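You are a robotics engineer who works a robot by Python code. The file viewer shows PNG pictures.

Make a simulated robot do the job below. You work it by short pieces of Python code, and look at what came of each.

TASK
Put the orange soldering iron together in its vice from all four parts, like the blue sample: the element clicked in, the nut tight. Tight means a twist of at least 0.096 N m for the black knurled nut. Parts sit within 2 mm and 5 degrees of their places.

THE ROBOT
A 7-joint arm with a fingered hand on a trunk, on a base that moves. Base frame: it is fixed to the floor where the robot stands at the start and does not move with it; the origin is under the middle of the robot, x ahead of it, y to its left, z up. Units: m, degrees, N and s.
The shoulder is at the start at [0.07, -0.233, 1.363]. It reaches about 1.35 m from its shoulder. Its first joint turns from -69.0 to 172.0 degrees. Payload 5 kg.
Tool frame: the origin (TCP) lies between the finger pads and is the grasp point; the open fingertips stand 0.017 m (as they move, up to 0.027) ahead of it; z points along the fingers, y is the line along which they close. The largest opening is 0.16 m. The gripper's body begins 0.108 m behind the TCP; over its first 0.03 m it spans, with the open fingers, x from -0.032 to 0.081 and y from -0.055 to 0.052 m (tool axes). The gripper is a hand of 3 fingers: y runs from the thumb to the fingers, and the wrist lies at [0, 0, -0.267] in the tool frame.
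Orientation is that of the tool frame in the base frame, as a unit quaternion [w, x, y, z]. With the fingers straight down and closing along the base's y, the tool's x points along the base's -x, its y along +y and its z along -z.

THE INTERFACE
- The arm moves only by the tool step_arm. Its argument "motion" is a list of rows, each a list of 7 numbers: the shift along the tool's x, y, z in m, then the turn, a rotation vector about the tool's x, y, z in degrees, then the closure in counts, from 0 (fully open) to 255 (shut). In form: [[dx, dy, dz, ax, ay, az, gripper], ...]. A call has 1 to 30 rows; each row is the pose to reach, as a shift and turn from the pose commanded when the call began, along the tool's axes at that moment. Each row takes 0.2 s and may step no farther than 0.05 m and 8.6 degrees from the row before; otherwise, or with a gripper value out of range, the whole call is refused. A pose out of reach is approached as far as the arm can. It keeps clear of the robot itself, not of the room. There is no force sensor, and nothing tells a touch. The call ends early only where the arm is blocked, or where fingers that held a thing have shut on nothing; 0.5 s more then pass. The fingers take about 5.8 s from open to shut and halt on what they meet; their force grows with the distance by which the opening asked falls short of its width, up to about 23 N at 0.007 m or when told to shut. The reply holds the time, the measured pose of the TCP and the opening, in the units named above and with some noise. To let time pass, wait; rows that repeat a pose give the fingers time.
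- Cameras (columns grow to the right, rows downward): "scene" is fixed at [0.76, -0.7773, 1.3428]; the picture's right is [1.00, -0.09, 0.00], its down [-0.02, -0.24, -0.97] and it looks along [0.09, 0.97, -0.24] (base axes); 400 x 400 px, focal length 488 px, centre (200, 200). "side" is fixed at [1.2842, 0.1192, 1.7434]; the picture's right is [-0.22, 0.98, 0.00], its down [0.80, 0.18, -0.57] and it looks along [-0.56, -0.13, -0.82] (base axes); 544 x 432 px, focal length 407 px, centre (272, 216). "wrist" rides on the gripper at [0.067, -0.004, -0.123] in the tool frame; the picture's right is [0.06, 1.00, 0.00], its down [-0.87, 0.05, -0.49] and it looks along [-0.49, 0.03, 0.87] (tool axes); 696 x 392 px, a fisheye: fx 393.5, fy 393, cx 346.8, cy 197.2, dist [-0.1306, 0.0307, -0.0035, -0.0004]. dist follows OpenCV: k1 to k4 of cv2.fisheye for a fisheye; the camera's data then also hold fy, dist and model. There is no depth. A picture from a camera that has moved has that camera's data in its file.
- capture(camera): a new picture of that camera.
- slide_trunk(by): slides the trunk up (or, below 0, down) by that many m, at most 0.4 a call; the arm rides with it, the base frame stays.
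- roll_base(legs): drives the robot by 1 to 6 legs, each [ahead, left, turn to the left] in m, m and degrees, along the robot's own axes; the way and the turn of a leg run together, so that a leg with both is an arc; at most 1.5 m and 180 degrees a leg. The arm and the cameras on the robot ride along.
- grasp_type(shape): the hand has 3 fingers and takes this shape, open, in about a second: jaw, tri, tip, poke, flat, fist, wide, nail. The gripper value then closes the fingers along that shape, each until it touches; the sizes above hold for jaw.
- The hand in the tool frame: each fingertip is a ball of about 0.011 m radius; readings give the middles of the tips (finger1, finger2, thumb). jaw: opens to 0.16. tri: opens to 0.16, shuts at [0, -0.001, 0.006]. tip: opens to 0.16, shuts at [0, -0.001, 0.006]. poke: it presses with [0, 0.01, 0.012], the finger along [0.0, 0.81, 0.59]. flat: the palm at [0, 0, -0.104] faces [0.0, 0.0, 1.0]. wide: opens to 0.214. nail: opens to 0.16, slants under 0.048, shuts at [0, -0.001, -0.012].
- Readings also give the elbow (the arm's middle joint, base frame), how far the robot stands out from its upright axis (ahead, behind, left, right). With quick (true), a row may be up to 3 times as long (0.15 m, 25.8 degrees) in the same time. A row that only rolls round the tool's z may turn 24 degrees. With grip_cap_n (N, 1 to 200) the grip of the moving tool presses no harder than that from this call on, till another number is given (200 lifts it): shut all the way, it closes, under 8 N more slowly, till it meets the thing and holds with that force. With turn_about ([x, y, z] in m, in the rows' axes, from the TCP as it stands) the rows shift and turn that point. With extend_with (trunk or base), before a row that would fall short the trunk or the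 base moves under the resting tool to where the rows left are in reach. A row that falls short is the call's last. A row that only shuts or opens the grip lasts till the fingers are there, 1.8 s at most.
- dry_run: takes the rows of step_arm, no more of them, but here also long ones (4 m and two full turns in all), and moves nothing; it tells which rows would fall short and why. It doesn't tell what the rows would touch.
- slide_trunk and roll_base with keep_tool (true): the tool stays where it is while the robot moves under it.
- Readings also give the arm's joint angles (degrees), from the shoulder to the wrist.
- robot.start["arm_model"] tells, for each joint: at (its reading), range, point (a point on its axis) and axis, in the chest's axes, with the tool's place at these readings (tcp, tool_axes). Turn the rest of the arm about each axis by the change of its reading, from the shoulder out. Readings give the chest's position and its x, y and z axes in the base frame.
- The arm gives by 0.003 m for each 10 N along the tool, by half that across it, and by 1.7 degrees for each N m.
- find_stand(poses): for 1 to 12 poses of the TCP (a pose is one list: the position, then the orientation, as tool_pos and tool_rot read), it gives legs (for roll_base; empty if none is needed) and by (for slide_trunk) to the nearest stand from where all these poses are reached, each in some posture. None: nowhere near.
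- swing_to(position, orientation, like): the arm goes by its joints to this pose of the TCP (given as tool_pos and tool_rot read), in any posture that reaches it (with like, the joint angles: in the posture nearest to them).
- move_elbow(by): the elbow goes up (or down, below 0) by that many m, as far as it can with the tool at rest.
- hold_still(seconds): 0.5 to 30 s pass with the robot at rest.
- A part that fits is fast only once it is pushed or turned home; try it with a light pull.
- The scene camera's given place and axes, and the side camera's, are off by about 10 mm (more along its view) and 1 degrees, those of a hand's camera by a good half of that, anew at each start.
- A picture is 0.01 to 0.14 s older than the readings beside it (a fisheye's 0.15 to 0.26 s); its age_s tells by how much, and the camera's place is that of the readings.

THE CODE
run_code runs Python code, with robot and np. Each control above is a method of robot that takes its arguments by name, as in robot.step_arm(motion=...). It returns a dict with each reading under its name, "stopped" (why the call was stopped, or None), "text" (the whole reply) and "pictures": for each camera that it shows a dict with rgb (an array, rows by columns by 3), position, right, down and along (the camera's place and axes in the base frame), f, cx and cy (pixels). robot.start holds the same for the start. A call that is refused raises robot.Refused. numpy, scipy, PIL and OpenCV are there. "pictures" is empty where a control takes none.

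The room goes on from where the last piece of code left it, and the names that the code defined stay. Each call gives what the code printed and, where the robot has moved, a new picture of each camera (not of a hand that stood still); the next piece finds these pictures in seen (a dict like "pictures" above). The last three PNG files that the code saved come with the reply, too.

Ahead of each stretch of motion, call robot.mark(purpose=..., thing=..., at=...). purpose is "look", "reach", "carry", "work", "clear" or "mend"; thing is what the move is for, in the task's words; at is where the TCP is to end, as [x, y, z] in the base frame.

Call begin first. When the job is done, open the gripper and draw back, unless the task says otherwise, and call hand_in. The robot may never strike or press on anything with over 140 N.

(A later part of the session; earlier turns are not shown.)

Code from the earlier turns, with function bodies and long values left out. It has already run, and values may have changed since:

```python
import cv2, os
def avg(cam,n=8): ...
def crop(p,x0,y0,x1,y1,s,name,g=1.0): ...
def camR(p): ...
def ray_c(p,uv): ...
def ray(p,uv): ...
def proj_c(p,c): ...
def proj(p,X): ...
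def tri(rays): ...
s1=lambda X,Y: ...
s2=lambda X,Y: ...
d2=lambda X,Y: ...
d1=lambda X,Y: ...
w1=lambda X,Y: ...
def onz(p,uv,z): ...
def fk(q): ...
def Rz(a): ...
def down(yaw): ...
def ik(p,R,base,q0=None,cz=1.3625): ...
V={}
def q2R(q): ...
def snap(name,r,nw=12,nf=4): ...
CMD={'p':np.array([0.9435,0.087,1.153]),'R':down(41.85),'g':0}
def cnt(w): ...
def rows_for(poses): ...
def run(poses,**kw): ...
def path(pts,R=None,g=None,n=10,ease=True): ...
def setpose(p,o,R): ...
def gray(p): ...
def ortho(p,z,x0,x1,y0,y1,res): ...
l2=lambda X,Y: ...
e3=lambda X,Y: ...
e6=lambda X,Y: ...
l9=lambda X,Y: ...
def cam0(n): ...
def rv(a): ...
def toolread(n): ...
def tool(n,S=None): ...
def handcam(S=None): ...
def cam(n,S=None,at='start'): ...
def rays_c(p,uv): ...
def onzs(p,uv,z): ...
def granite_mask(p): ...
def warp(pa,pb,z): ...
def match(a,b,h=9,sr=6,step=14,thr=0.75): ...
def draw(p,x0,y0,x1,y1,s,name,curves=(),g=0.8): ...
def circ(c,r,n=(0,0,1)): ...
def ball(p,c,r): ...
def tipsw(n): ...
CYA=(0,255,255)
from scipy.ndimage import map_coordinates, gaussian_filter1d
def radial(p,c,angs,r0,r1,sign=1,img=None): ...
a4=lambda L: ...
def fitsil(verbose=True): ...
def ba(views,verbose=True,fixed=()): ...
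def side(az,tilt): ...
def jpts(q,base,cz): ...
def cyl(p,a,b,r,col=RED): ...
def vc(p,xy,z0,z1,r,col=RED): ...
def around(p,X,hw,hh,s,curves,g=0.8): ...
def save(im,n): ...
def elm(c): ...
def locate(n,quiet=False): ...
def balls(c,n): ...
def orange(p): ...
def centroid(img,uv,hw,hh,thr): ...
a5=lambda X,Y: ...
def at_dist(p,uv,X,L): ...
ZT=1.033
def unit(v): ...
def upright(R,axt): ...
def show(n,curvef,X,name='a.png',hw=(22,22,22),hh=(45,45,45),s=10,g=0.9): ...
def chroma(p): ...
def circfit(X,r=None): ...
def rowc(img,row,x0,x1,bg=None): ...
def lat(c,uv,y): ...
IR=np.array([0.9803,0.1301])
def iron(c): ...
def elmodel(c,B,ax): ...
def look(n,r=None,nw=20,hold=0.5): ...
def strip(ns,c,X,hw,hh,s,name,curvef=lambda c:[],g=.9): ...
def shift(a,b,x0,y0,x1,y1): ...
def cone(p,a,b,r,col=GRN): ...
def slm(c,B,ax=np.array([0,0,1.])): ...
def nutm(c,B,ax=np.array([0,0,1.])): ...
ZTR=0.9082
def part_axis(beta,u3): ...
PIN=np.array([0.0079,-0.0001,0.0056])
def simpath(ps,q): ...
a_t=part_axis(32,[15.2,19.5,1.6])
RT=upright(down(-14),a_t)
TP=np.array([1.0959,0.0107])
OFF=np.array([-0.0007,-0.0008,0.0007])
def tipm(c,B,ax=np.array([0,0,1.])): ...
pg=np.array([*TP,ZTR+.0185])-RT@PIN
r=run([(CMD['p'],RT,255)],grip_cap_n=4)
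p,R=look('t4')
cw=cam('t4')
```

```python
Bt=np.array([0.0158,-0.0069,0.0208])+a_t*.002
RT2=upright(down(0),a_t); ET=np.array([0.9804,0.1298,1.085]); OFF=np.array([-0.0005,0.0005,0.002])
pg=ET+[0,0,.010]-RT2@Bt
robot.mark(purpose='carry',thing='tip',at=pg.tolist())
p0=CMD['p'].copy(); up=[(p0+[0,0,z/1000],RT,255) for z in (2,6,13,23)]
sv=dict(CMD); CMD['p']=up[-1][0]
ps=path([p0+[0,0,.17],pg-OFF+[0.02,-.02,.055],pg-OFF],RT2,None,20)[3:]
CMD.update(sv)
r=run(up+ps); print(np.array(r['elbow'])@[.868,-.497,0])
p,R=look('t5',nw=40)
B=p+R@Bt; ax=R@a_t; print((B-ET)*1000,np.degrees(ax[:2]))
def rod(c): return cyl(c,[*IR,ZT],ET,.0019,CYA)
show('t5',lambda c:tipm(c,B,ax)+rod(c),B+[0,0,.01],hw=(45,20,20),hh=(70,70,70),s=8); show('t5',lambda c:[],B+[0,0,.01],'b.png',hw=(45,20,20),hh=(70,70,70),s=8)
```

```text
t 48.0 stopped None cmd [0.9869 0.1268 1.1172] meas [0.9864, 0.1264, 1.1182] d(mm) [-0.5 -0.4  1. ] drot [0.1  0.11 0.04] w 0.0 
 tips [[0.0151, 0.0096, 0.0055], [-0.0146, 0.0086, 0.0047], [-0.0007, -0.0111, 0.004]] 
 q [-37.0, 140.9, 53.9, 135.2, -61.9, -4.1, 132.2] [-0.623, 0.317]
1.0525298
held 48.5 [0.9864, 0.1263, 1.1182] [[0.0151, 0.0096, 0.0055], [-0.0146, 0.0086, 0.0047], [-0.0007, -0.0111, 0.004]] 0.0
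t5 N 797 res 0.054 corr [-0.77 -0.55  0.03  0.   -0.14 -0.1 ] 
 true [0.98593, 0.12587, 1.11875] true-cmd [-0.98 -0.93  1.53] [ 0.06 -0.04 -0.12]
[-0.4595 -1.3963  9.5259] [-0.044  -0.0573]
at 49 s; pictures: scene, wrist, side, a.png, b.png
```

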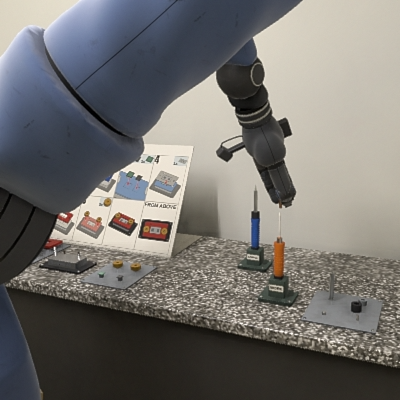

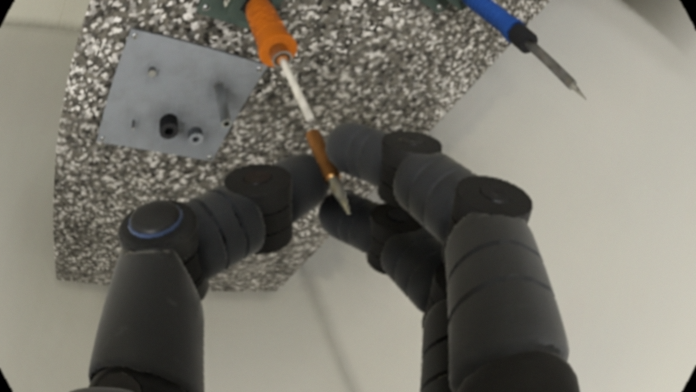

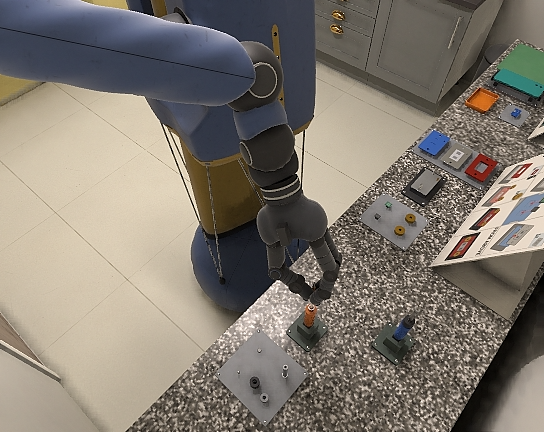

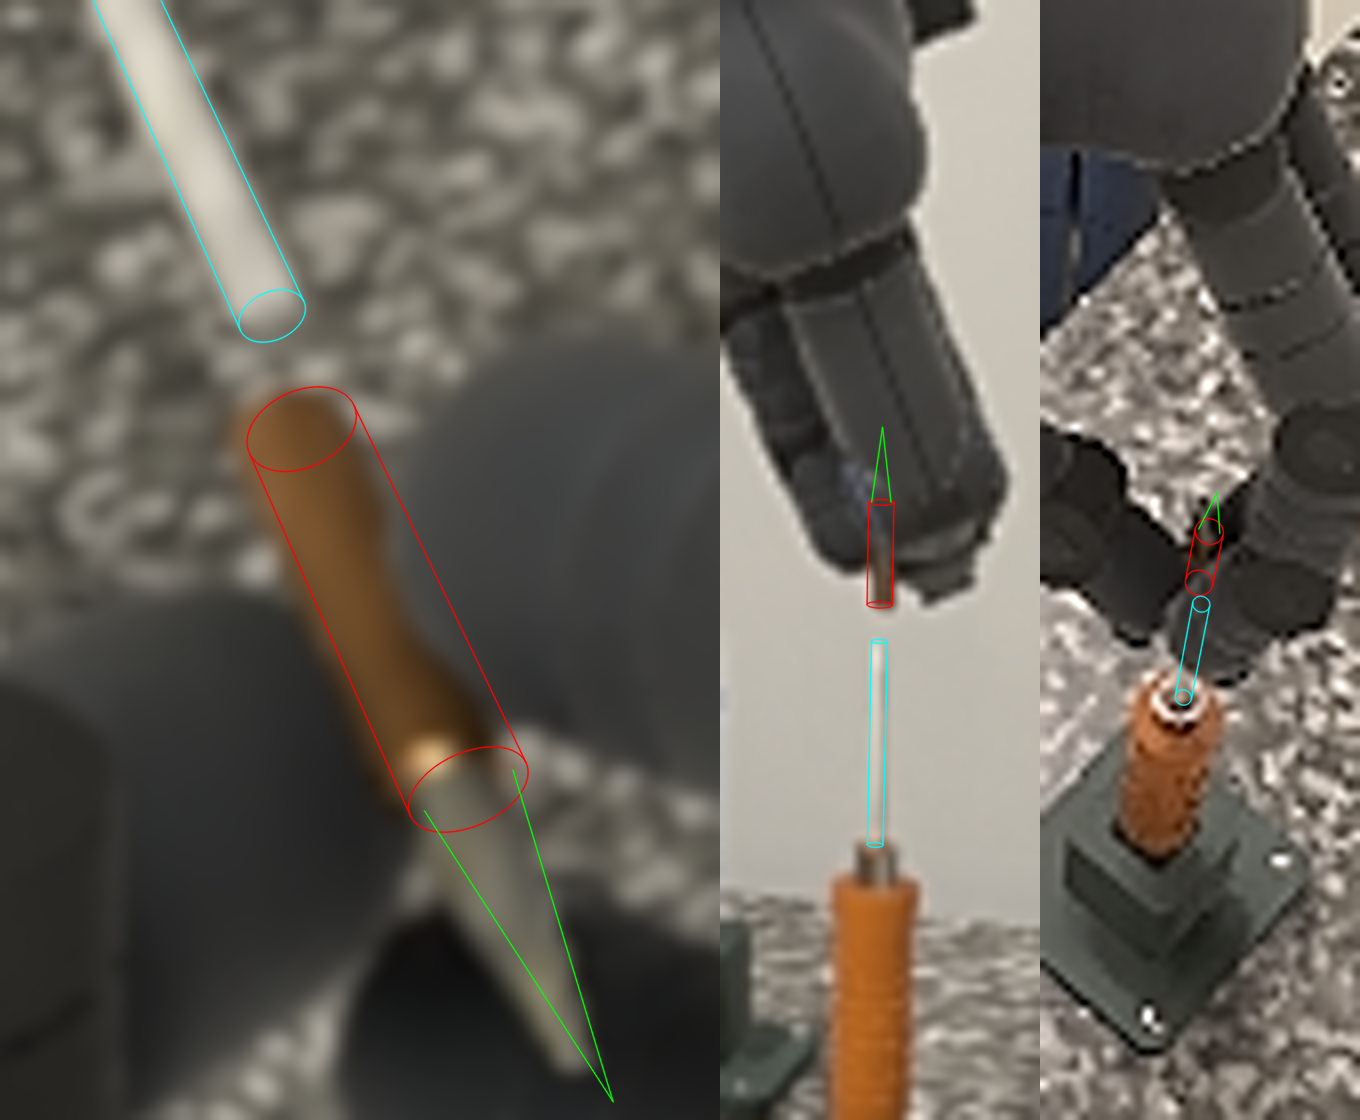

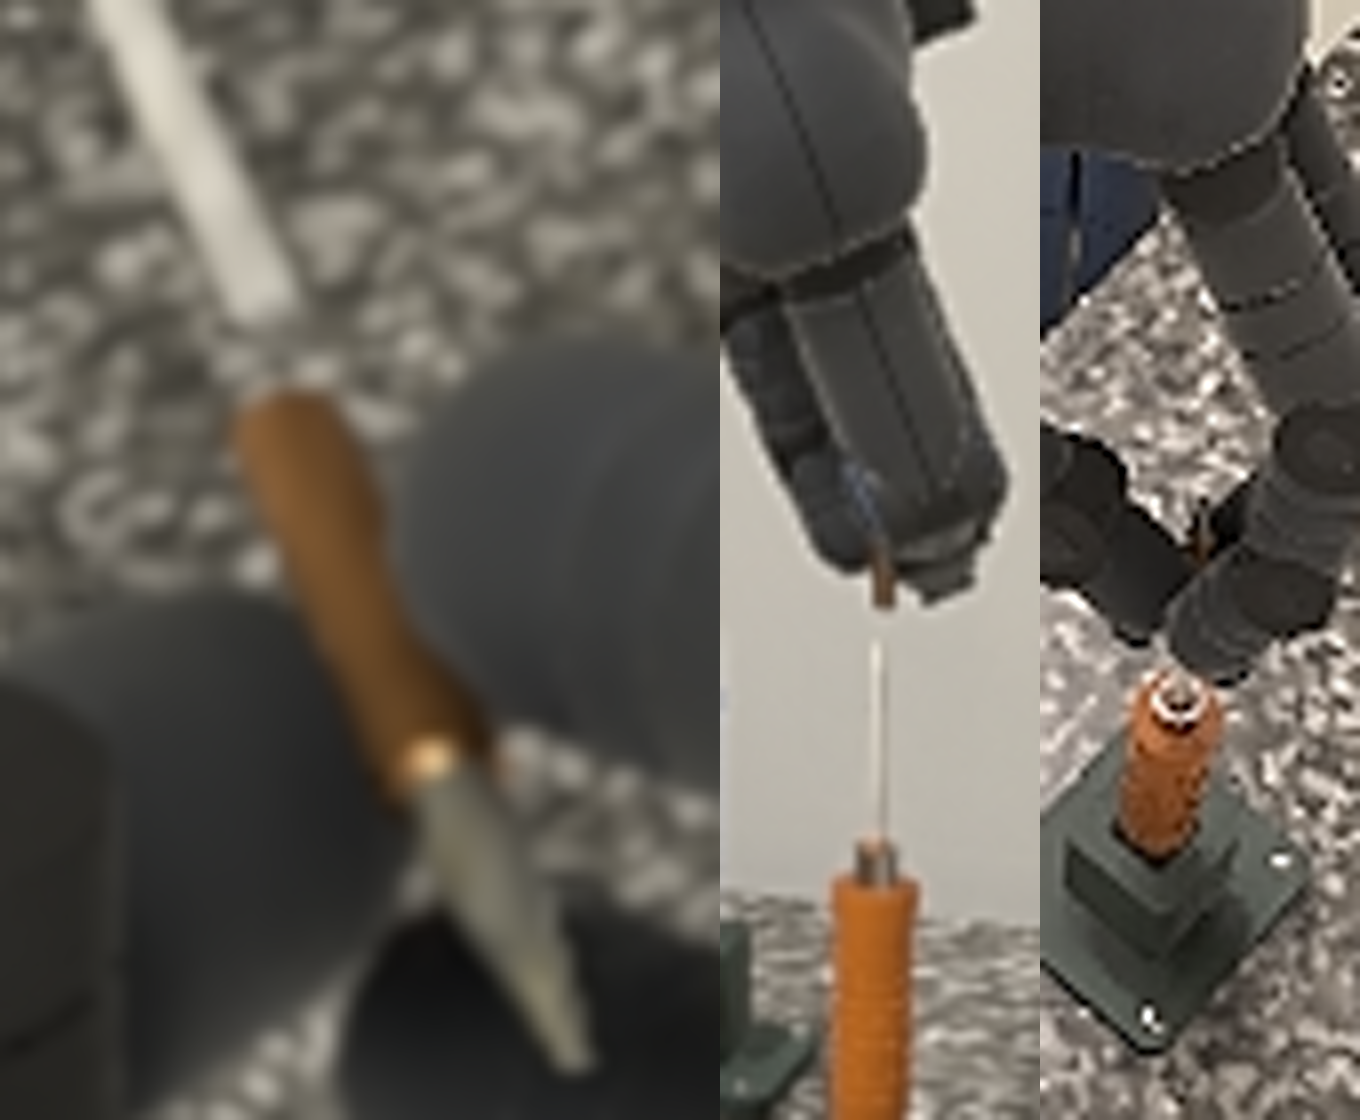

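```python
def straighten(c,B,ax,h0,h1,w=.006,res=.0001,img=None):
    # picture resampled on the plane through the axis that faces the camera
    B=np.array(B,float); s=unit(np.cross(B-c['position'],ax)); hs=np.arange(h1,h0,-res); ws=np.arange(-w,w+1e-9,res)
    X=B+hs[:,None,None]*ax+ws[None,:,None]*s; uv=proj(c,X.reshape(-1,3)).reshape(len(hs),len(ws),2).astype(np.float32)-.5
    im=c['rgb'] if img is None else img
    return cv2.remap(im.astype(np.float32),uv[...,0],uv[...,1],cv2.INTER_CUBIC),hs,ws,s
def edges(c,B,ax,hl,r,img,w=.006,tol=.0015,sg=1):
    out=[]
    for h in hl:
        im,hs,ws,s=straighten(c,B,ax,h-.0007,h+.0007,w,.00005,img); g=sg*gaussian_filter1d(im.mean(0),6,order=1)
        l=ws[np.where(np.abs(ws+r)<tol,g,-1e9).argmax()]; rr=ws[np.where(np.abs(ws-r)<tol,-g,-1e9).argmax()]
        out.append([h*1000,l*1000,rr*1000,(l+rr)*500,(rr-l)*500])
    return np.array(out).round(2)
def endedge(c,B,ax,h,img,sg,w=.0006,tol=.004):
    im,hs,ws,s=straighten(c,B,ax,h-tol,h+tol,w,.00005,img); g=-sg*gaussian_filter1d(im.mean(1),6,order=1); return round(hs[g.argmax()]*1000,2)
Z=np.array([0,0,1.])
for n in ('t1','t2','t3','el2'):
    c=cam(n); B0=np.array([*TP,ZTR]); e=edges(c,B0,Z,[.001,.003,.006,.010,.014,.018,.022],.003,chroma(c)); d=unit(B0-c['position'])
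    print(n,'mid',e[:,3],'r',e[:,4],'bot',endedge(c,B0,Z,-.003,chroma(c),1),'cone',endedge(c,B0,Z,.0235,chroma(c),-1),'tan el',(-d[2]/np.hypot(*d[:2])).round(2),np.degrees(np.arctan2(d[1],d[0])).round())
c=cam('t5'); print(edges(c,B,ax,[.0,.001,.002,.003,.004,.006,.010,.014,.018,.022,.024],.003,chroma(c),tol=.002))
print('bot',endedge(c,B,ax,-.003,chroma(c),1)); d=unit(B-c['position']); print(d,straighten(c,B,ax,0,.001)[3])
print('rod t5',edges(c,ET,Z,[-.003,-.005,-.008,-.012,-.02,-.03,-.04],.0019,gray(c),tol=.001))
c=cam('el12'); print('rod el12',edges(c,ET,Z,[-.001,-.003,-.005,-.008,-.012,-.02,-.03,-.04],.0019,gray(c),tol=.001),straighten(c,ET,Z,0,.001)[3])
ims=[straighten(cam(n),[*TP,ZTR],Z,-.02,.05,.008)[0] for n in ('t1','t2','t3','t4')]+[straighten(cc,B,ax,-.02,.05,.008)[0] for cc in (cam('t5'),cam('scene',at='t5'))]
im=np.hstack(ims); im=(255*(np.clip(im,0,255)/255)**.7).astype(np.uint8); im[::100,::4]=(0,255,0); im[::4,80::161]=(0,255,0)
save(cv2.resize(im,None,fx=1.4,fy=1.4),'a.png')
```

```text
t1 mid [ 0.02 -0.   -0.03  0.02  0.02  0.05  0.02] r [2.72 2.8  2.92 2.97 3.02 3.   2.92] bot -3.15 cone 25.15 tan el 1.3 8.0
t2 mid [ 0.02  0.05  0.05 -0.    0.02  0.02 -0.  ] r [2.97 3.1  3.1  3.05 3.07 3.02 2.85] bot -2.35 cone 25.3 tan el 0.92 6.0
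t3 mid [-0.03 -0.03 -0.    0.02  0.02  0.05  0.07] r [2.97 3.02 3.05 3.07 3.02 2.95 2.82] bot -2.3 cone 25.05 tan el 0.94 7.0
el2 mid [-0.18 -0.15 -0.2  -0.18 -0.15 -0.13 -0.2 ] r [2.72 2.75 2.8  2.77 2.8  2.62 3.1 ] bot -6.25 cone 22.25 tan el 2.76 -65.0
[[ 0.   -1.95  3.65  0.85  2.8 ]
 [ 1.   -1.95  3.65  0.85  2.8 ]
 [ 2.   -2.    3.65  0.82  2.82]
 [ 3.   -2.05  3.65  0.8   2.85]
 [ 4.   -2.1   3.65  0.77  2.87]
 [ 6.   -2.2   3.6   0.7   2.9 ]
 [10.   -1.2   3.65  1.22  2.42]
 [14.   -1.    3.65  1.32  2.32]
 [18.   -1.25  3.55  1.15  2.4 ]
 [22.   -1.    3.45  1.22  2.22]
 [24.   -2.7   3.75  0.52  3.22]]
bot -3.1
[ 0.6872  0.2678 -0.6753] [ 0.3625 -0.932  -0.0007]
rod t5 [[ -3.    -1.9    1.95   0.02   1.92]
 [ -5.    -1.8    1.9    0.05   1.85]
 [ -8.    -1.9    1.9   -0.     1.9 ]
 [-12.    -1.95   2.05   0.05   2.  ]
 [-20.    -2.     2.3    0.15   2.15]
 [-30.    -2.15   2.15  -0.     2.15]
 [-40.    -1.45   2.9    0.72   2.17]]
rod el12 [[ -1.    -1.95   1.75  -0.1    1.85]
 [ -3.    -1.85   1.8   -0.03   1.82]
 [ -5.    -1.65   1.8    0.07   1.72]
 [ -8.    -1.45   1.85   0.2    1.65]
 [-12.    -1.05   1.9    0.42   1.47]
 [-20.    -1.5    1.75   0.12   1.62]
 [-30.    -2.1    1.8   -0.15   1.95]
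 [-40.    -1.95   1.75  -0.1    1.85]] [ 0.0798 -0.9968  0.    ]
at 49 s; pictures: a.png
```

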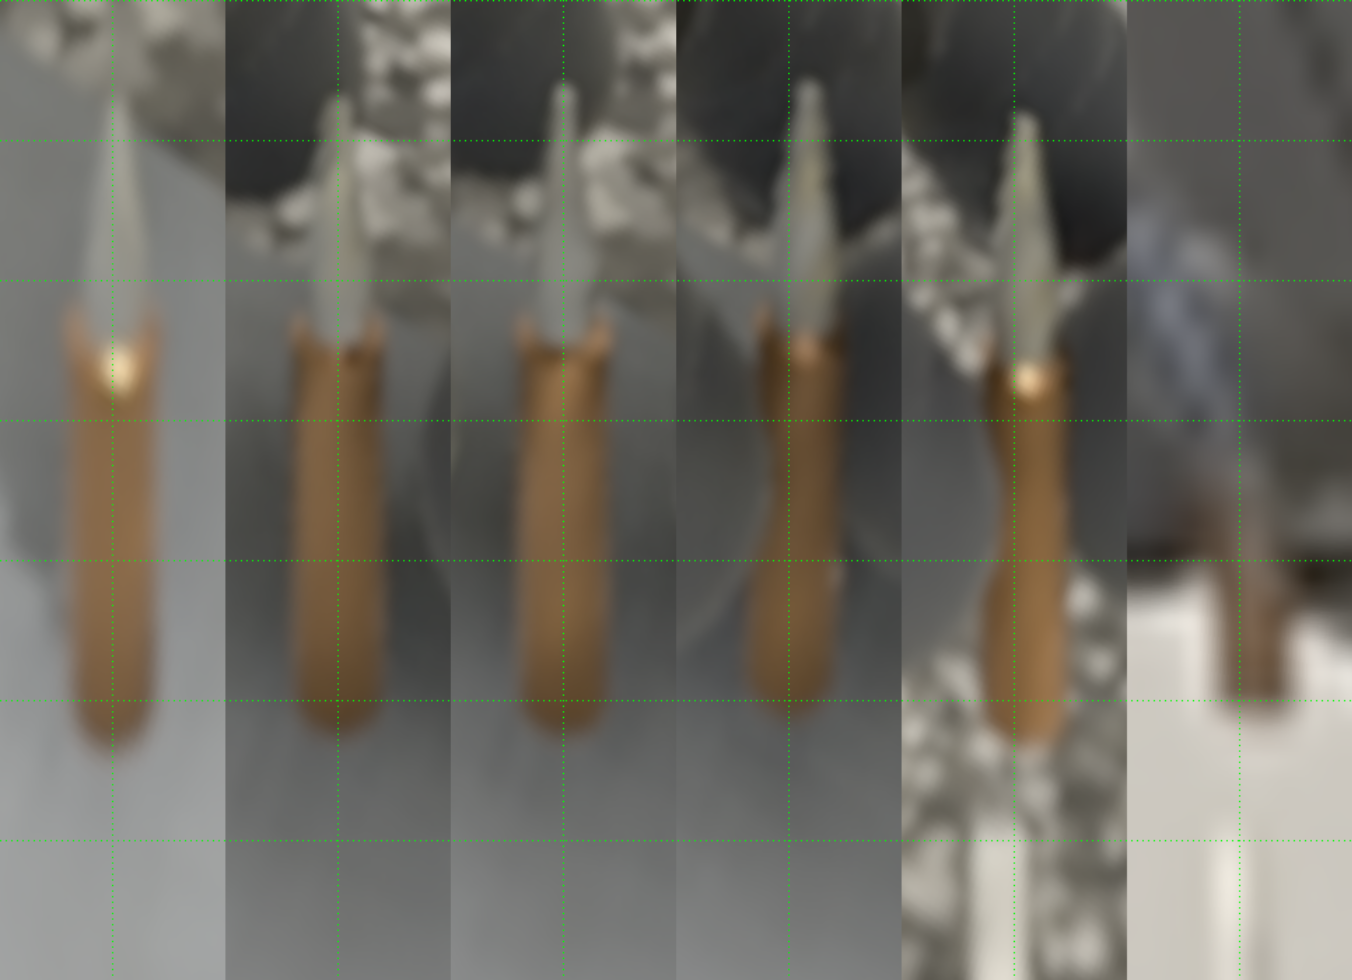

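```python
ims=[]
for n in ('t4','t1','t5','el12'):
    c=cam('scene',at=n); im,hs,ws,s=straighten(c,ET,Z,-.075,.005,.008); ims.append(np.clip((im-130)*2.2,0,255))
c=cam('scene',at='t4'); print(edges(c,ET,Z,[-.056,-.058,-.060],.0055,gray(c),w=.009,sg=-1),edges(c,ET,Z,[-.063,-.065],.011,c['rgb'][...,2],w=.015,sg=-1))
for n in ('t5','el12'): ims.append(straighten(cam(n),ET,Z,-.075,.005,.008)[0])
im=np.clip(np.hstack(ims),0,255).astype(np.uint8); im[50::100,::4]=(0,255,0); im[::6,61::161]=(255,0,0); im[::6,99::161]=(255,0,0)
save(cv2.resize(im,None,fx=1.4,fy=1.4),'a.png')
c=cam('scene',at='t5'); print('tip in scene',edges(c,B,Z,[.001,.002,.003,.004],.003,gray(c),w=.009,sg=-1,tol=.002),endedge(c,B+[.001,0,0],Z,0,gray(c),-1))
c=cam('side',at='t4'); d=gray(c)-gray(V['el1']['side'])*np.median(gray(c)[280:300,320:340]/gray(V['el1']['side'])[280:300,320:340]); u=proj(c,ET); print(u); print(d[int(u[1])-3:int(u[1])+4,int(u[0])-3:int(u[0])+4].round(0))
```

```text
[[-56.    -4.75   5.35   0.3    5.05]
 [-58.    -4.95   5.4    0.22   5.17]
 [-60.    -5.2    5.55   0.17   5.37]] [[-63.   -10.25  10.9    0.32  10.57]
 [-65.   -10.65  10.85   0.1   10.75]]
tip in scene [[ 1.   -1.7   4.    1.15  2.85]
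 [ 2.   -1.7   3.9   1.1   2.8 ]
 [ 3.   -1.75  3.8   1.02  2.77]
 [ 4.   -1.75  3.7   0.97  2.72]] -1.45
[314.1548 295.5218]
[[  1.  -0.   1.   0.  -0.   0.   1.]
 [ -0.  -1.  -3.  -3.   1.  -1.  -1.]
 [ -0.  -9. -10.  -7.  -3.  -0.   1.]
 [ -4.  15. 119.  56.  -5.   0.   1.]
 [-22.  10.  60. -20.   8.   1.  -0.]
 [ -5.  57.  48.   4.  -1.   1.   0.]
 [-15.  46. -10.   1.  -1.  -0.   2.]]
at 49 s; pictures: a.png
```

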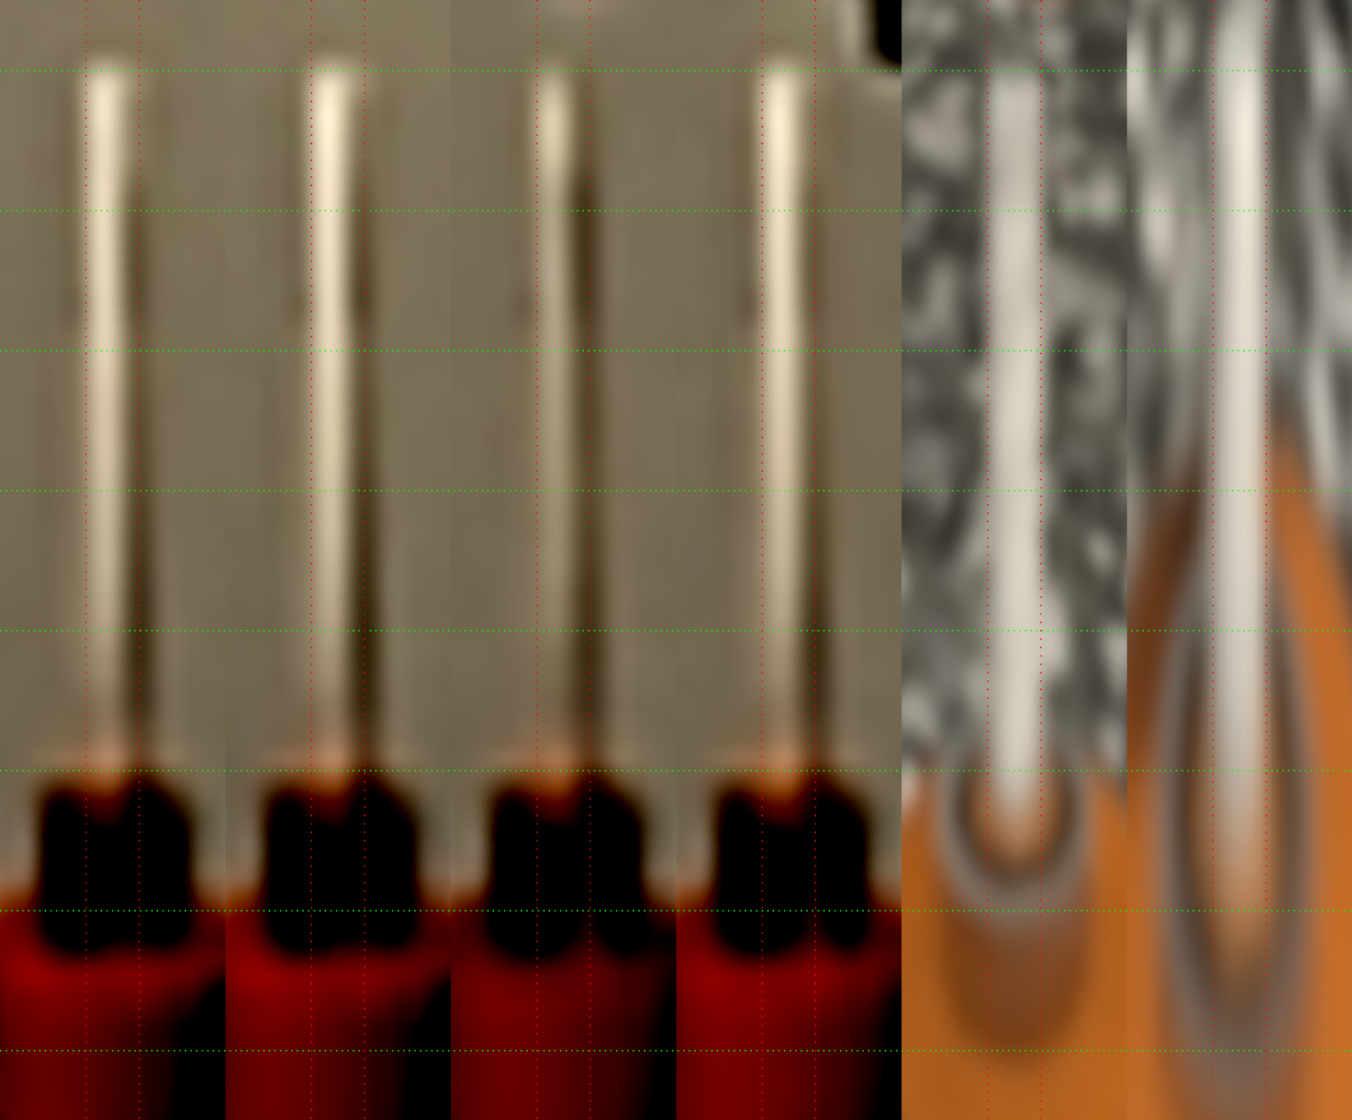

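```python
s_=np.array([0.3625,-0.932,0]); f_=np.array([0.932,0.3625,0])
p,R=tool('t5'); Bt=R.T@(B+(.85*s_+.56*f_-1.3*Z)/1000-p); a_t=R.T@unit(ax-.049*f_-.003*s_)
def aim(n,Bt,a_t,goal,rot=True):
    p,R=tool(n); Rn=upright(R,a_t) if rot else R; dR=Rn@R.T
    return CMD['p']+(np.array(goal)-Rn@Bt-p),dR@CMD['R']
pc,Rc=aim('t5',Bt,a_t,ET+[0,0,.002])
robot.mark(purpose='carry',thing='tip',at=pc.tolist())
r=run(path([pc+[0,0,.003],pc],Rc,None,5))
def tipcheck(n):
    p,R=tool(n); B=p+R@Bt; ax=R@a_t; print('B-ET',((B-ET)*1000).round(2),np.degrees(ax[:2]).round(2))
    c=cam(n); print(' wrist lat',edges(c,B,ax,[.001,.003,.005],.003,chroma(c),tol=.002)[:,3],'top',edges(c,B,ax,[.040,.042],.001,gray(c),tol=.002)[:,3],'bot',endedge(c,B,ax,-.003,chroma(c),1),'end',endedge(c,B,ax,.044,gray(c),-1),'rod',edges(c,ET,Z,min(0,B[2]-ET[2])+np.array([-.005,-.008,-.012]),.0019,gray(c),tol=.001)[:,3])
    c=cam('scene',at=n); print(' scene lat',edges(c,B,Z,[.001,.002,.003],.003,gray(c),w=.009,sg=-1,tol=.002)[:,3])
    show(n,lambda c:tipm(c,B,ax)+rod(c),B+[0,0,.01],hw=(45,20,20),hh=(70,70,70),s=8)
    return B,ax
look('t6',nw=40); B,ax=tipcheck('t6')
```

```text
t 49.7 stopped None cmd [0.9877 0.1292 1.1107] meas [0.988, 0.1286, 1.112] d(mm) [ 0.3 -0.6  1.3] drot [ 0.12  0.17 -0.19] w 0.0 
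 tips [[0.0151, 0.0096, 0.0055], [-0.0146, 0.0086, 0.0047], [-0.0007, -0.0111, 0.004]] 
 q [-38.2, 140.1, 54.4, 133.7, -61.4, -1.5, 130.9] [-0.623, 0.317]
held 50.2 [0.9882, 0.1287, 1.112] [[0.0151, 0.0096, 0.0055], [-0.0146, 0.0086, 0.0047], [-0.0007, -0.0111, 0.004]] 0.0
t6 N 759 res 0.056 corr [-1.5  -0.3   0.19  0.01 -0.06 -0.09] 
 true [0.9864, 0.12868, 1.11228] true-cmd [-1.35 -0.51  1.53] [ 0.12  0.13 -0.09]
B-ET [-0.44  0.45  2.02] [ 0.17 -0.07]
 wrist lat [-0.15 -0.13 -0.1 ] top [-0.1  -0.05] bot -2.35 end 44.1 rod [0.05 0.12 0.1 ]
 scene lat [0.37 0.4  0.42]
at 50 s; pictures: scene, wrist, side, a.png
```

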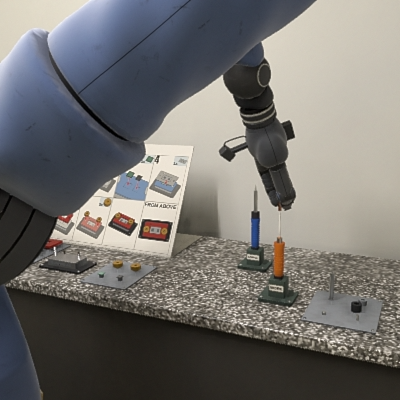

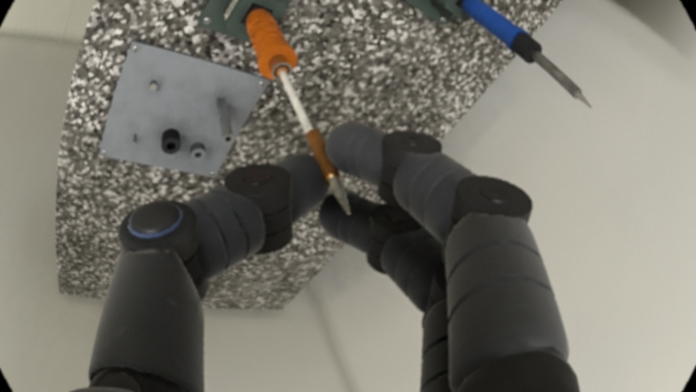

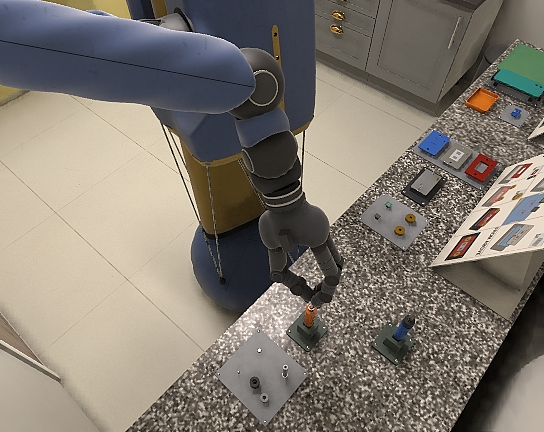

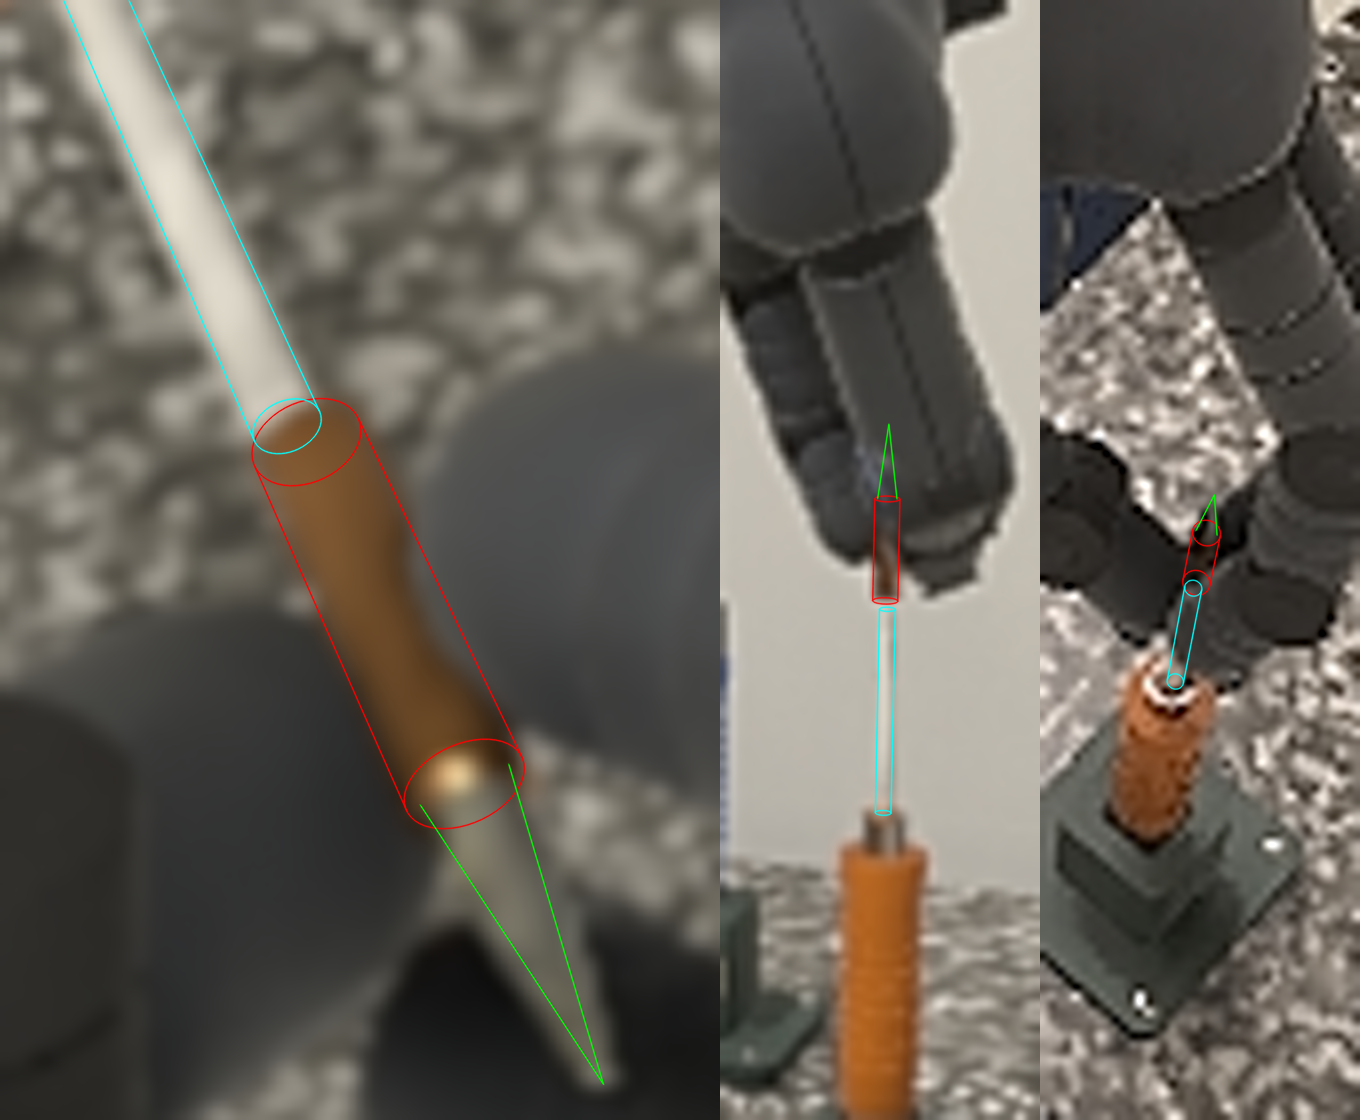

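```python
r=run(path([CMD['p']+(.75*s_-1.2*Z)/1000],n=2))
look('t7',nw=40); B,ax=tipcheck('t7'); print((B-ET)@s_*1000,(B-ET)@f_*1000)
```

```text
t 50.8 stopped None cmd [0.988  0.1285 1.1095] meas [0.9879, 0.1287, 1.1116] d(mm) [-0.1  0.2  2.1] drot [ 0.1   0.26 -0.06] w 0.0 
 tips [[0.0151, 0.0096, 0.0055], [-0.0146, 0.0086, 0.0047], [-0.0007, -0.0111, 0.004]] 
 q [-38.2, 140.2, 54.4, 133.6, -61.4, -1.5, 130.9] [-0.623, 0.317]
held 51.3 [0.9878, 0.1287, 1.1116] [[0.0151, 0.0096, 0.0055], [-0.0146, 0.0086, 0.0047], [-0.0007, -0.0111, 0.004]] 0.0
t7 N 755 res 0.054 corr [-1.45 -0.23  0.2  -0.   -0.13 -0.05] 
 true [0.98611, 0.12871, 1.11189] true-cmd [-1.91  0.22  2.34] [ 0.13  0.12 -0.09]
B-ET [-0.73  0.48  1.64] [ 0.17 -0.08]
 wrist lat [-0.15 -0.18 -0.13] top [-0.1  -0.05] bot -2.45 end 44.1 rod [0.17 0.05 0.12]
 scene lat [0.22 0.35 0.37]
-0.7144804786199237 -0.5101372187210668
at 51 s; pictures: scene, wrist, side, a.png
```

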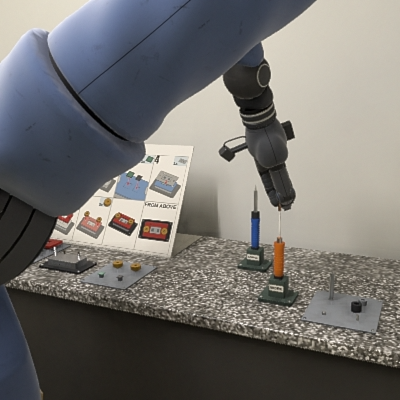

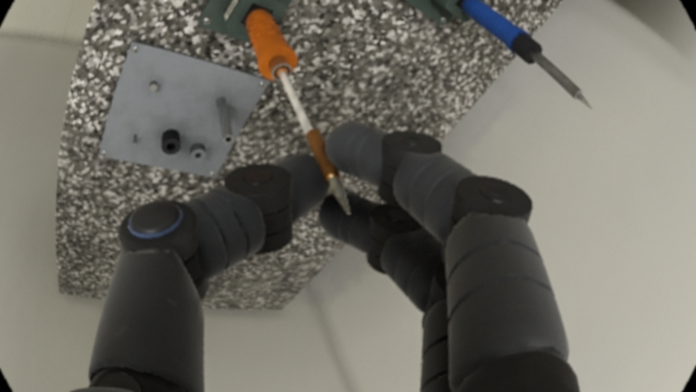

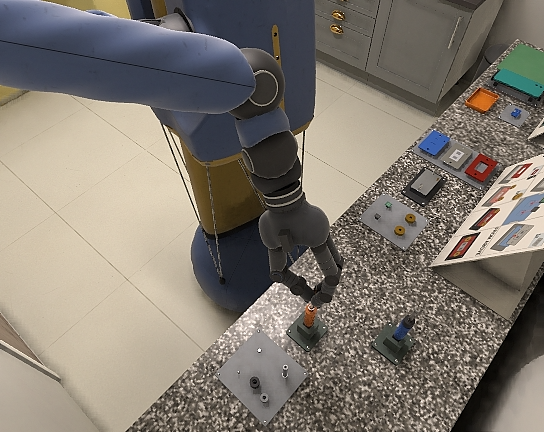

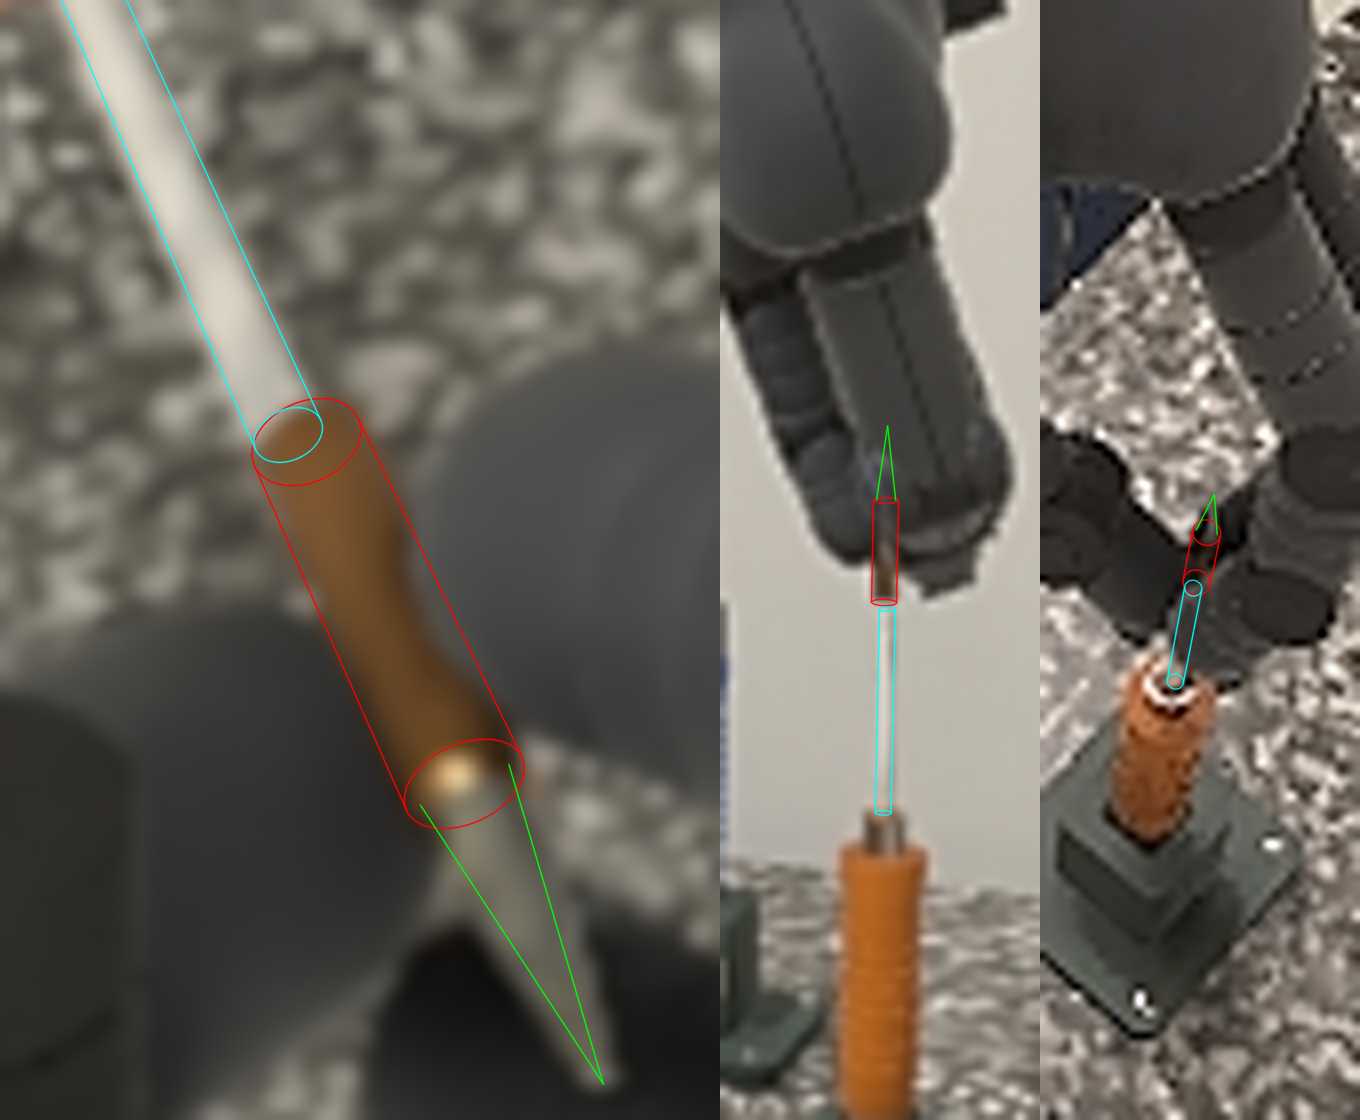

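```python
r=run(path([CMD['p']+np.array([.4,-.55,-.6])/1000],n=2))
look('t8',nw=40); B,ax=tipcheck('t8'); print((B-ET)@s_*1000,(B-ET)@f_*1000)
```

```text
t 51.8 stopped None cmd [0.9884 0.1279 1.1089] meas [0.9876, 0.1287, 1.111] d(mm) [-0.8  0.8  2.1] drot [ 0.1   0.26 -0.06] w 0.0 
 tips [[0.0151, 0.0096, 0.0055], [-0.0146, 0.0086, 0.0047], [-0.0007, -0.0111, 0.004]] 
 q [-38.2, 140.0, 54.3, 133.7, -61.4, -1.6, 130.8] [-0.623, 0.317]
held 52.3 [0.9875, 0.1289, 1.1111] [[0.0151, 0.0096, 0.0055], [-0.0146, 0.0086, 0.0047], [-0.0007, -0.0111, 0.004]] 0.0
t8 N 753 res 0.053 corr [-0.81 -0.71 -0.27  0.03 -0.16 -0.03] 
 true [0.98668, 0.12772, 1.11147] true-cmd [-1.75 -0.22  2.53] [ 0.14  0.11 -0.09]
B-ET [-0.16 -0.5   1.22] [ 0.16 -0.08]
 wrist lat [-0.15 -0.13 -0.1 ] top [-0.1  -0.05] bot -2.4 end 44.1 rod [0.12 0.02 0.1 ]
 scene lat [0.2  0.25 0.3 ]
0.4116925063433033 -0.33338714601443337
at 52 s; pictures: scene, wrist, side, a.png
```

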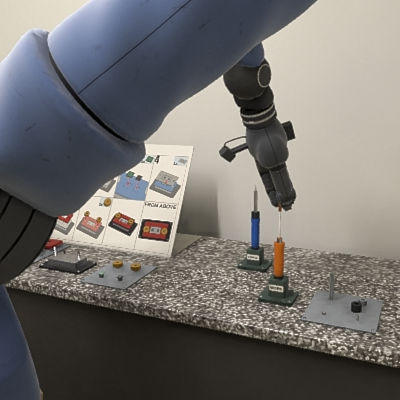

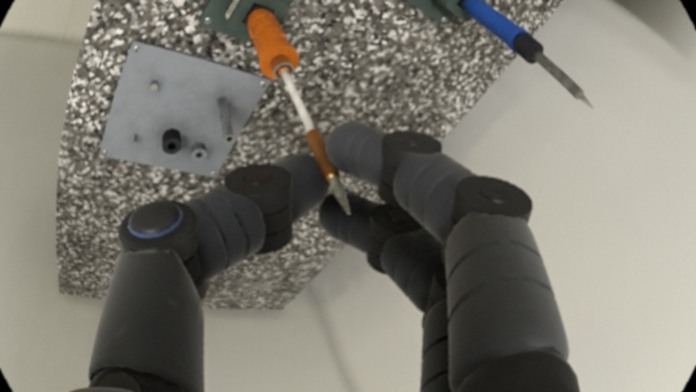

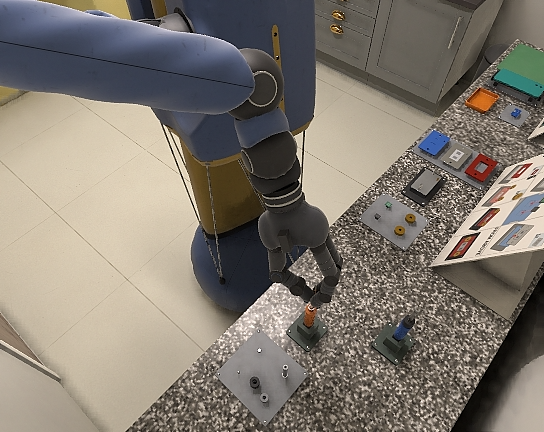

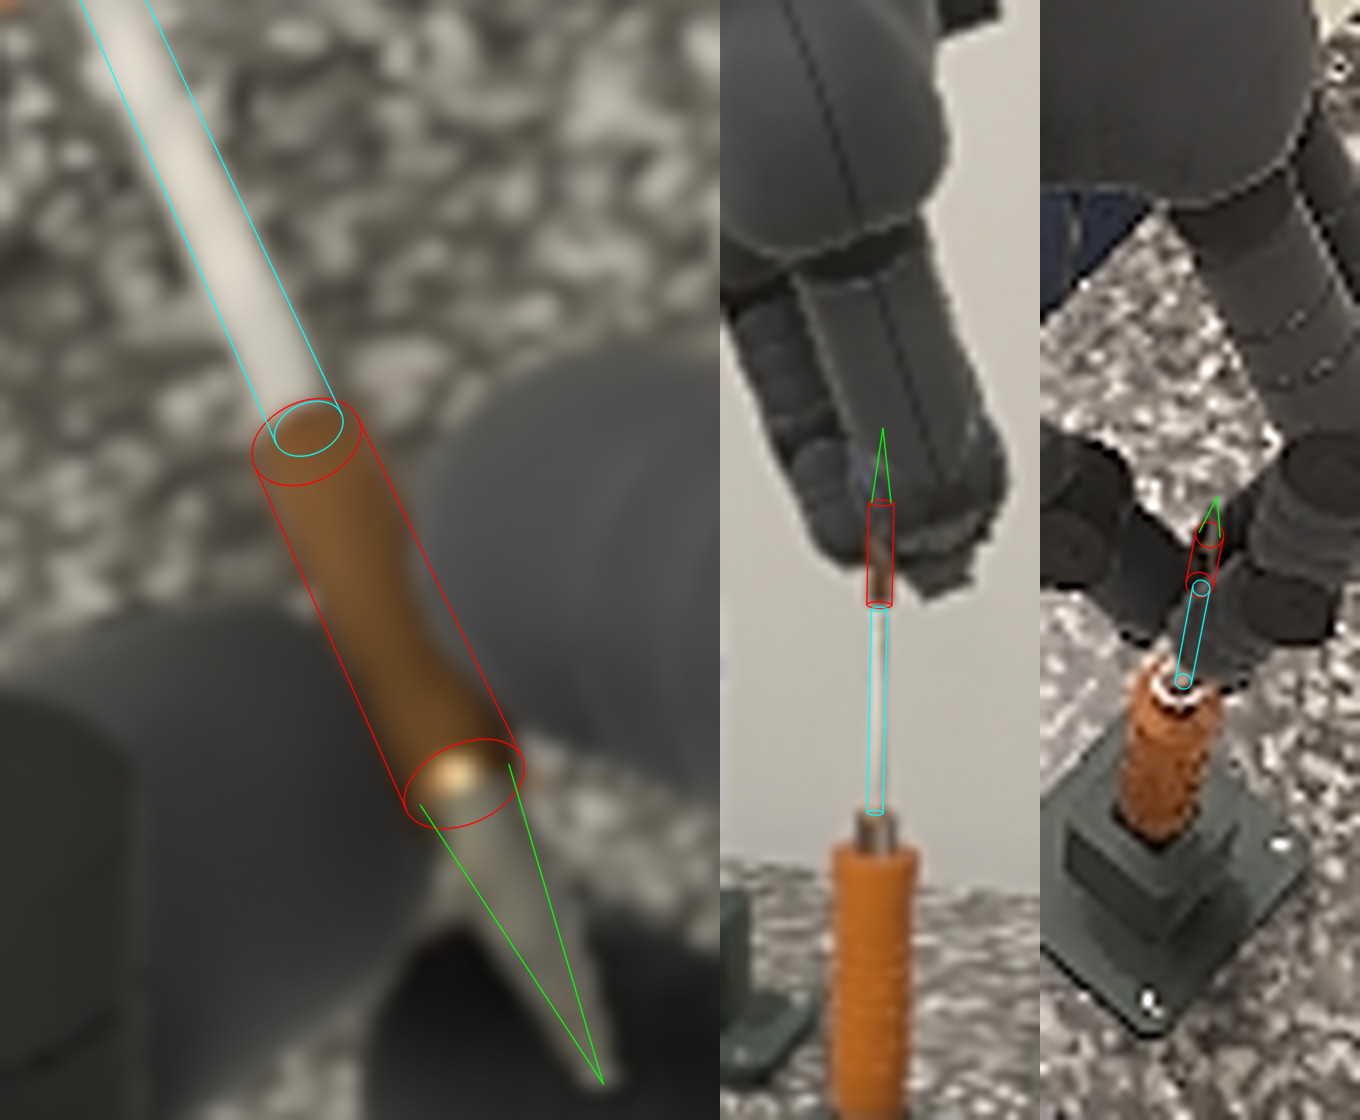

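```python
robot.mark(purpose='carry',thing='tip',at=[0.9867,0.1279,1.107])
r=run(path([CMD['p']+np.array([0,.05,-4.])/1000],n=5,ease=False))
look('t9',nw=30); B,ax=tipcheck('t9'); print((B-ET)@s_*1000,(B-ET)@f_*1000)
```

```text
t 53.7 stopped None cmd [0.9884 0.128  1.1049] meas [0.9878, 0.1267, 1.1069] d(mm) [-0.6 -1.3  2. ] drot [ 0.1   0.26 -0.06] w 0.0 
 tips [[0.0151, 0.0096, 0.0055], [-0.0146, 0.0086, 0.0047], [-0.0007, -0.0111, 0.004]] 
 q [-38.5, 140.1, 54.1, 133.9, -61.1, -2.2, 130.9] [-0.623, 0.317]
held 54.2 [0.9878, 0.1268, 1.1069] [[0.0151, 0.0096, 0.0055], [-0.0146, 0.0086, 0.0047], [-0.0007, -0.0111, 0.004]] 0.0
t9 N 750 res 0.058 corr [-0.77 -0.1  -0.14  0.01 -0.16 -0.05] 
 true [0.98655, 0.12749, 1.10643] true-cmd [-1.87 -0.51  1.48] [ 0.12  0.12 -0.1 ]
B-ET [-0.29 -0.75 -3.82] [ 0.17 -0.07]
 wrist lat [-0.   -0.   -0.03] top [-0. -0.] bot -2.4 end 44.05 rod [ 0.1   0.12 -0.  ]
 scene lat [0.17 0.37 0.45]
0.5886745615205566 -0.541903279600233
at 54 s; pictures: scene, wrist, side, a.png
```

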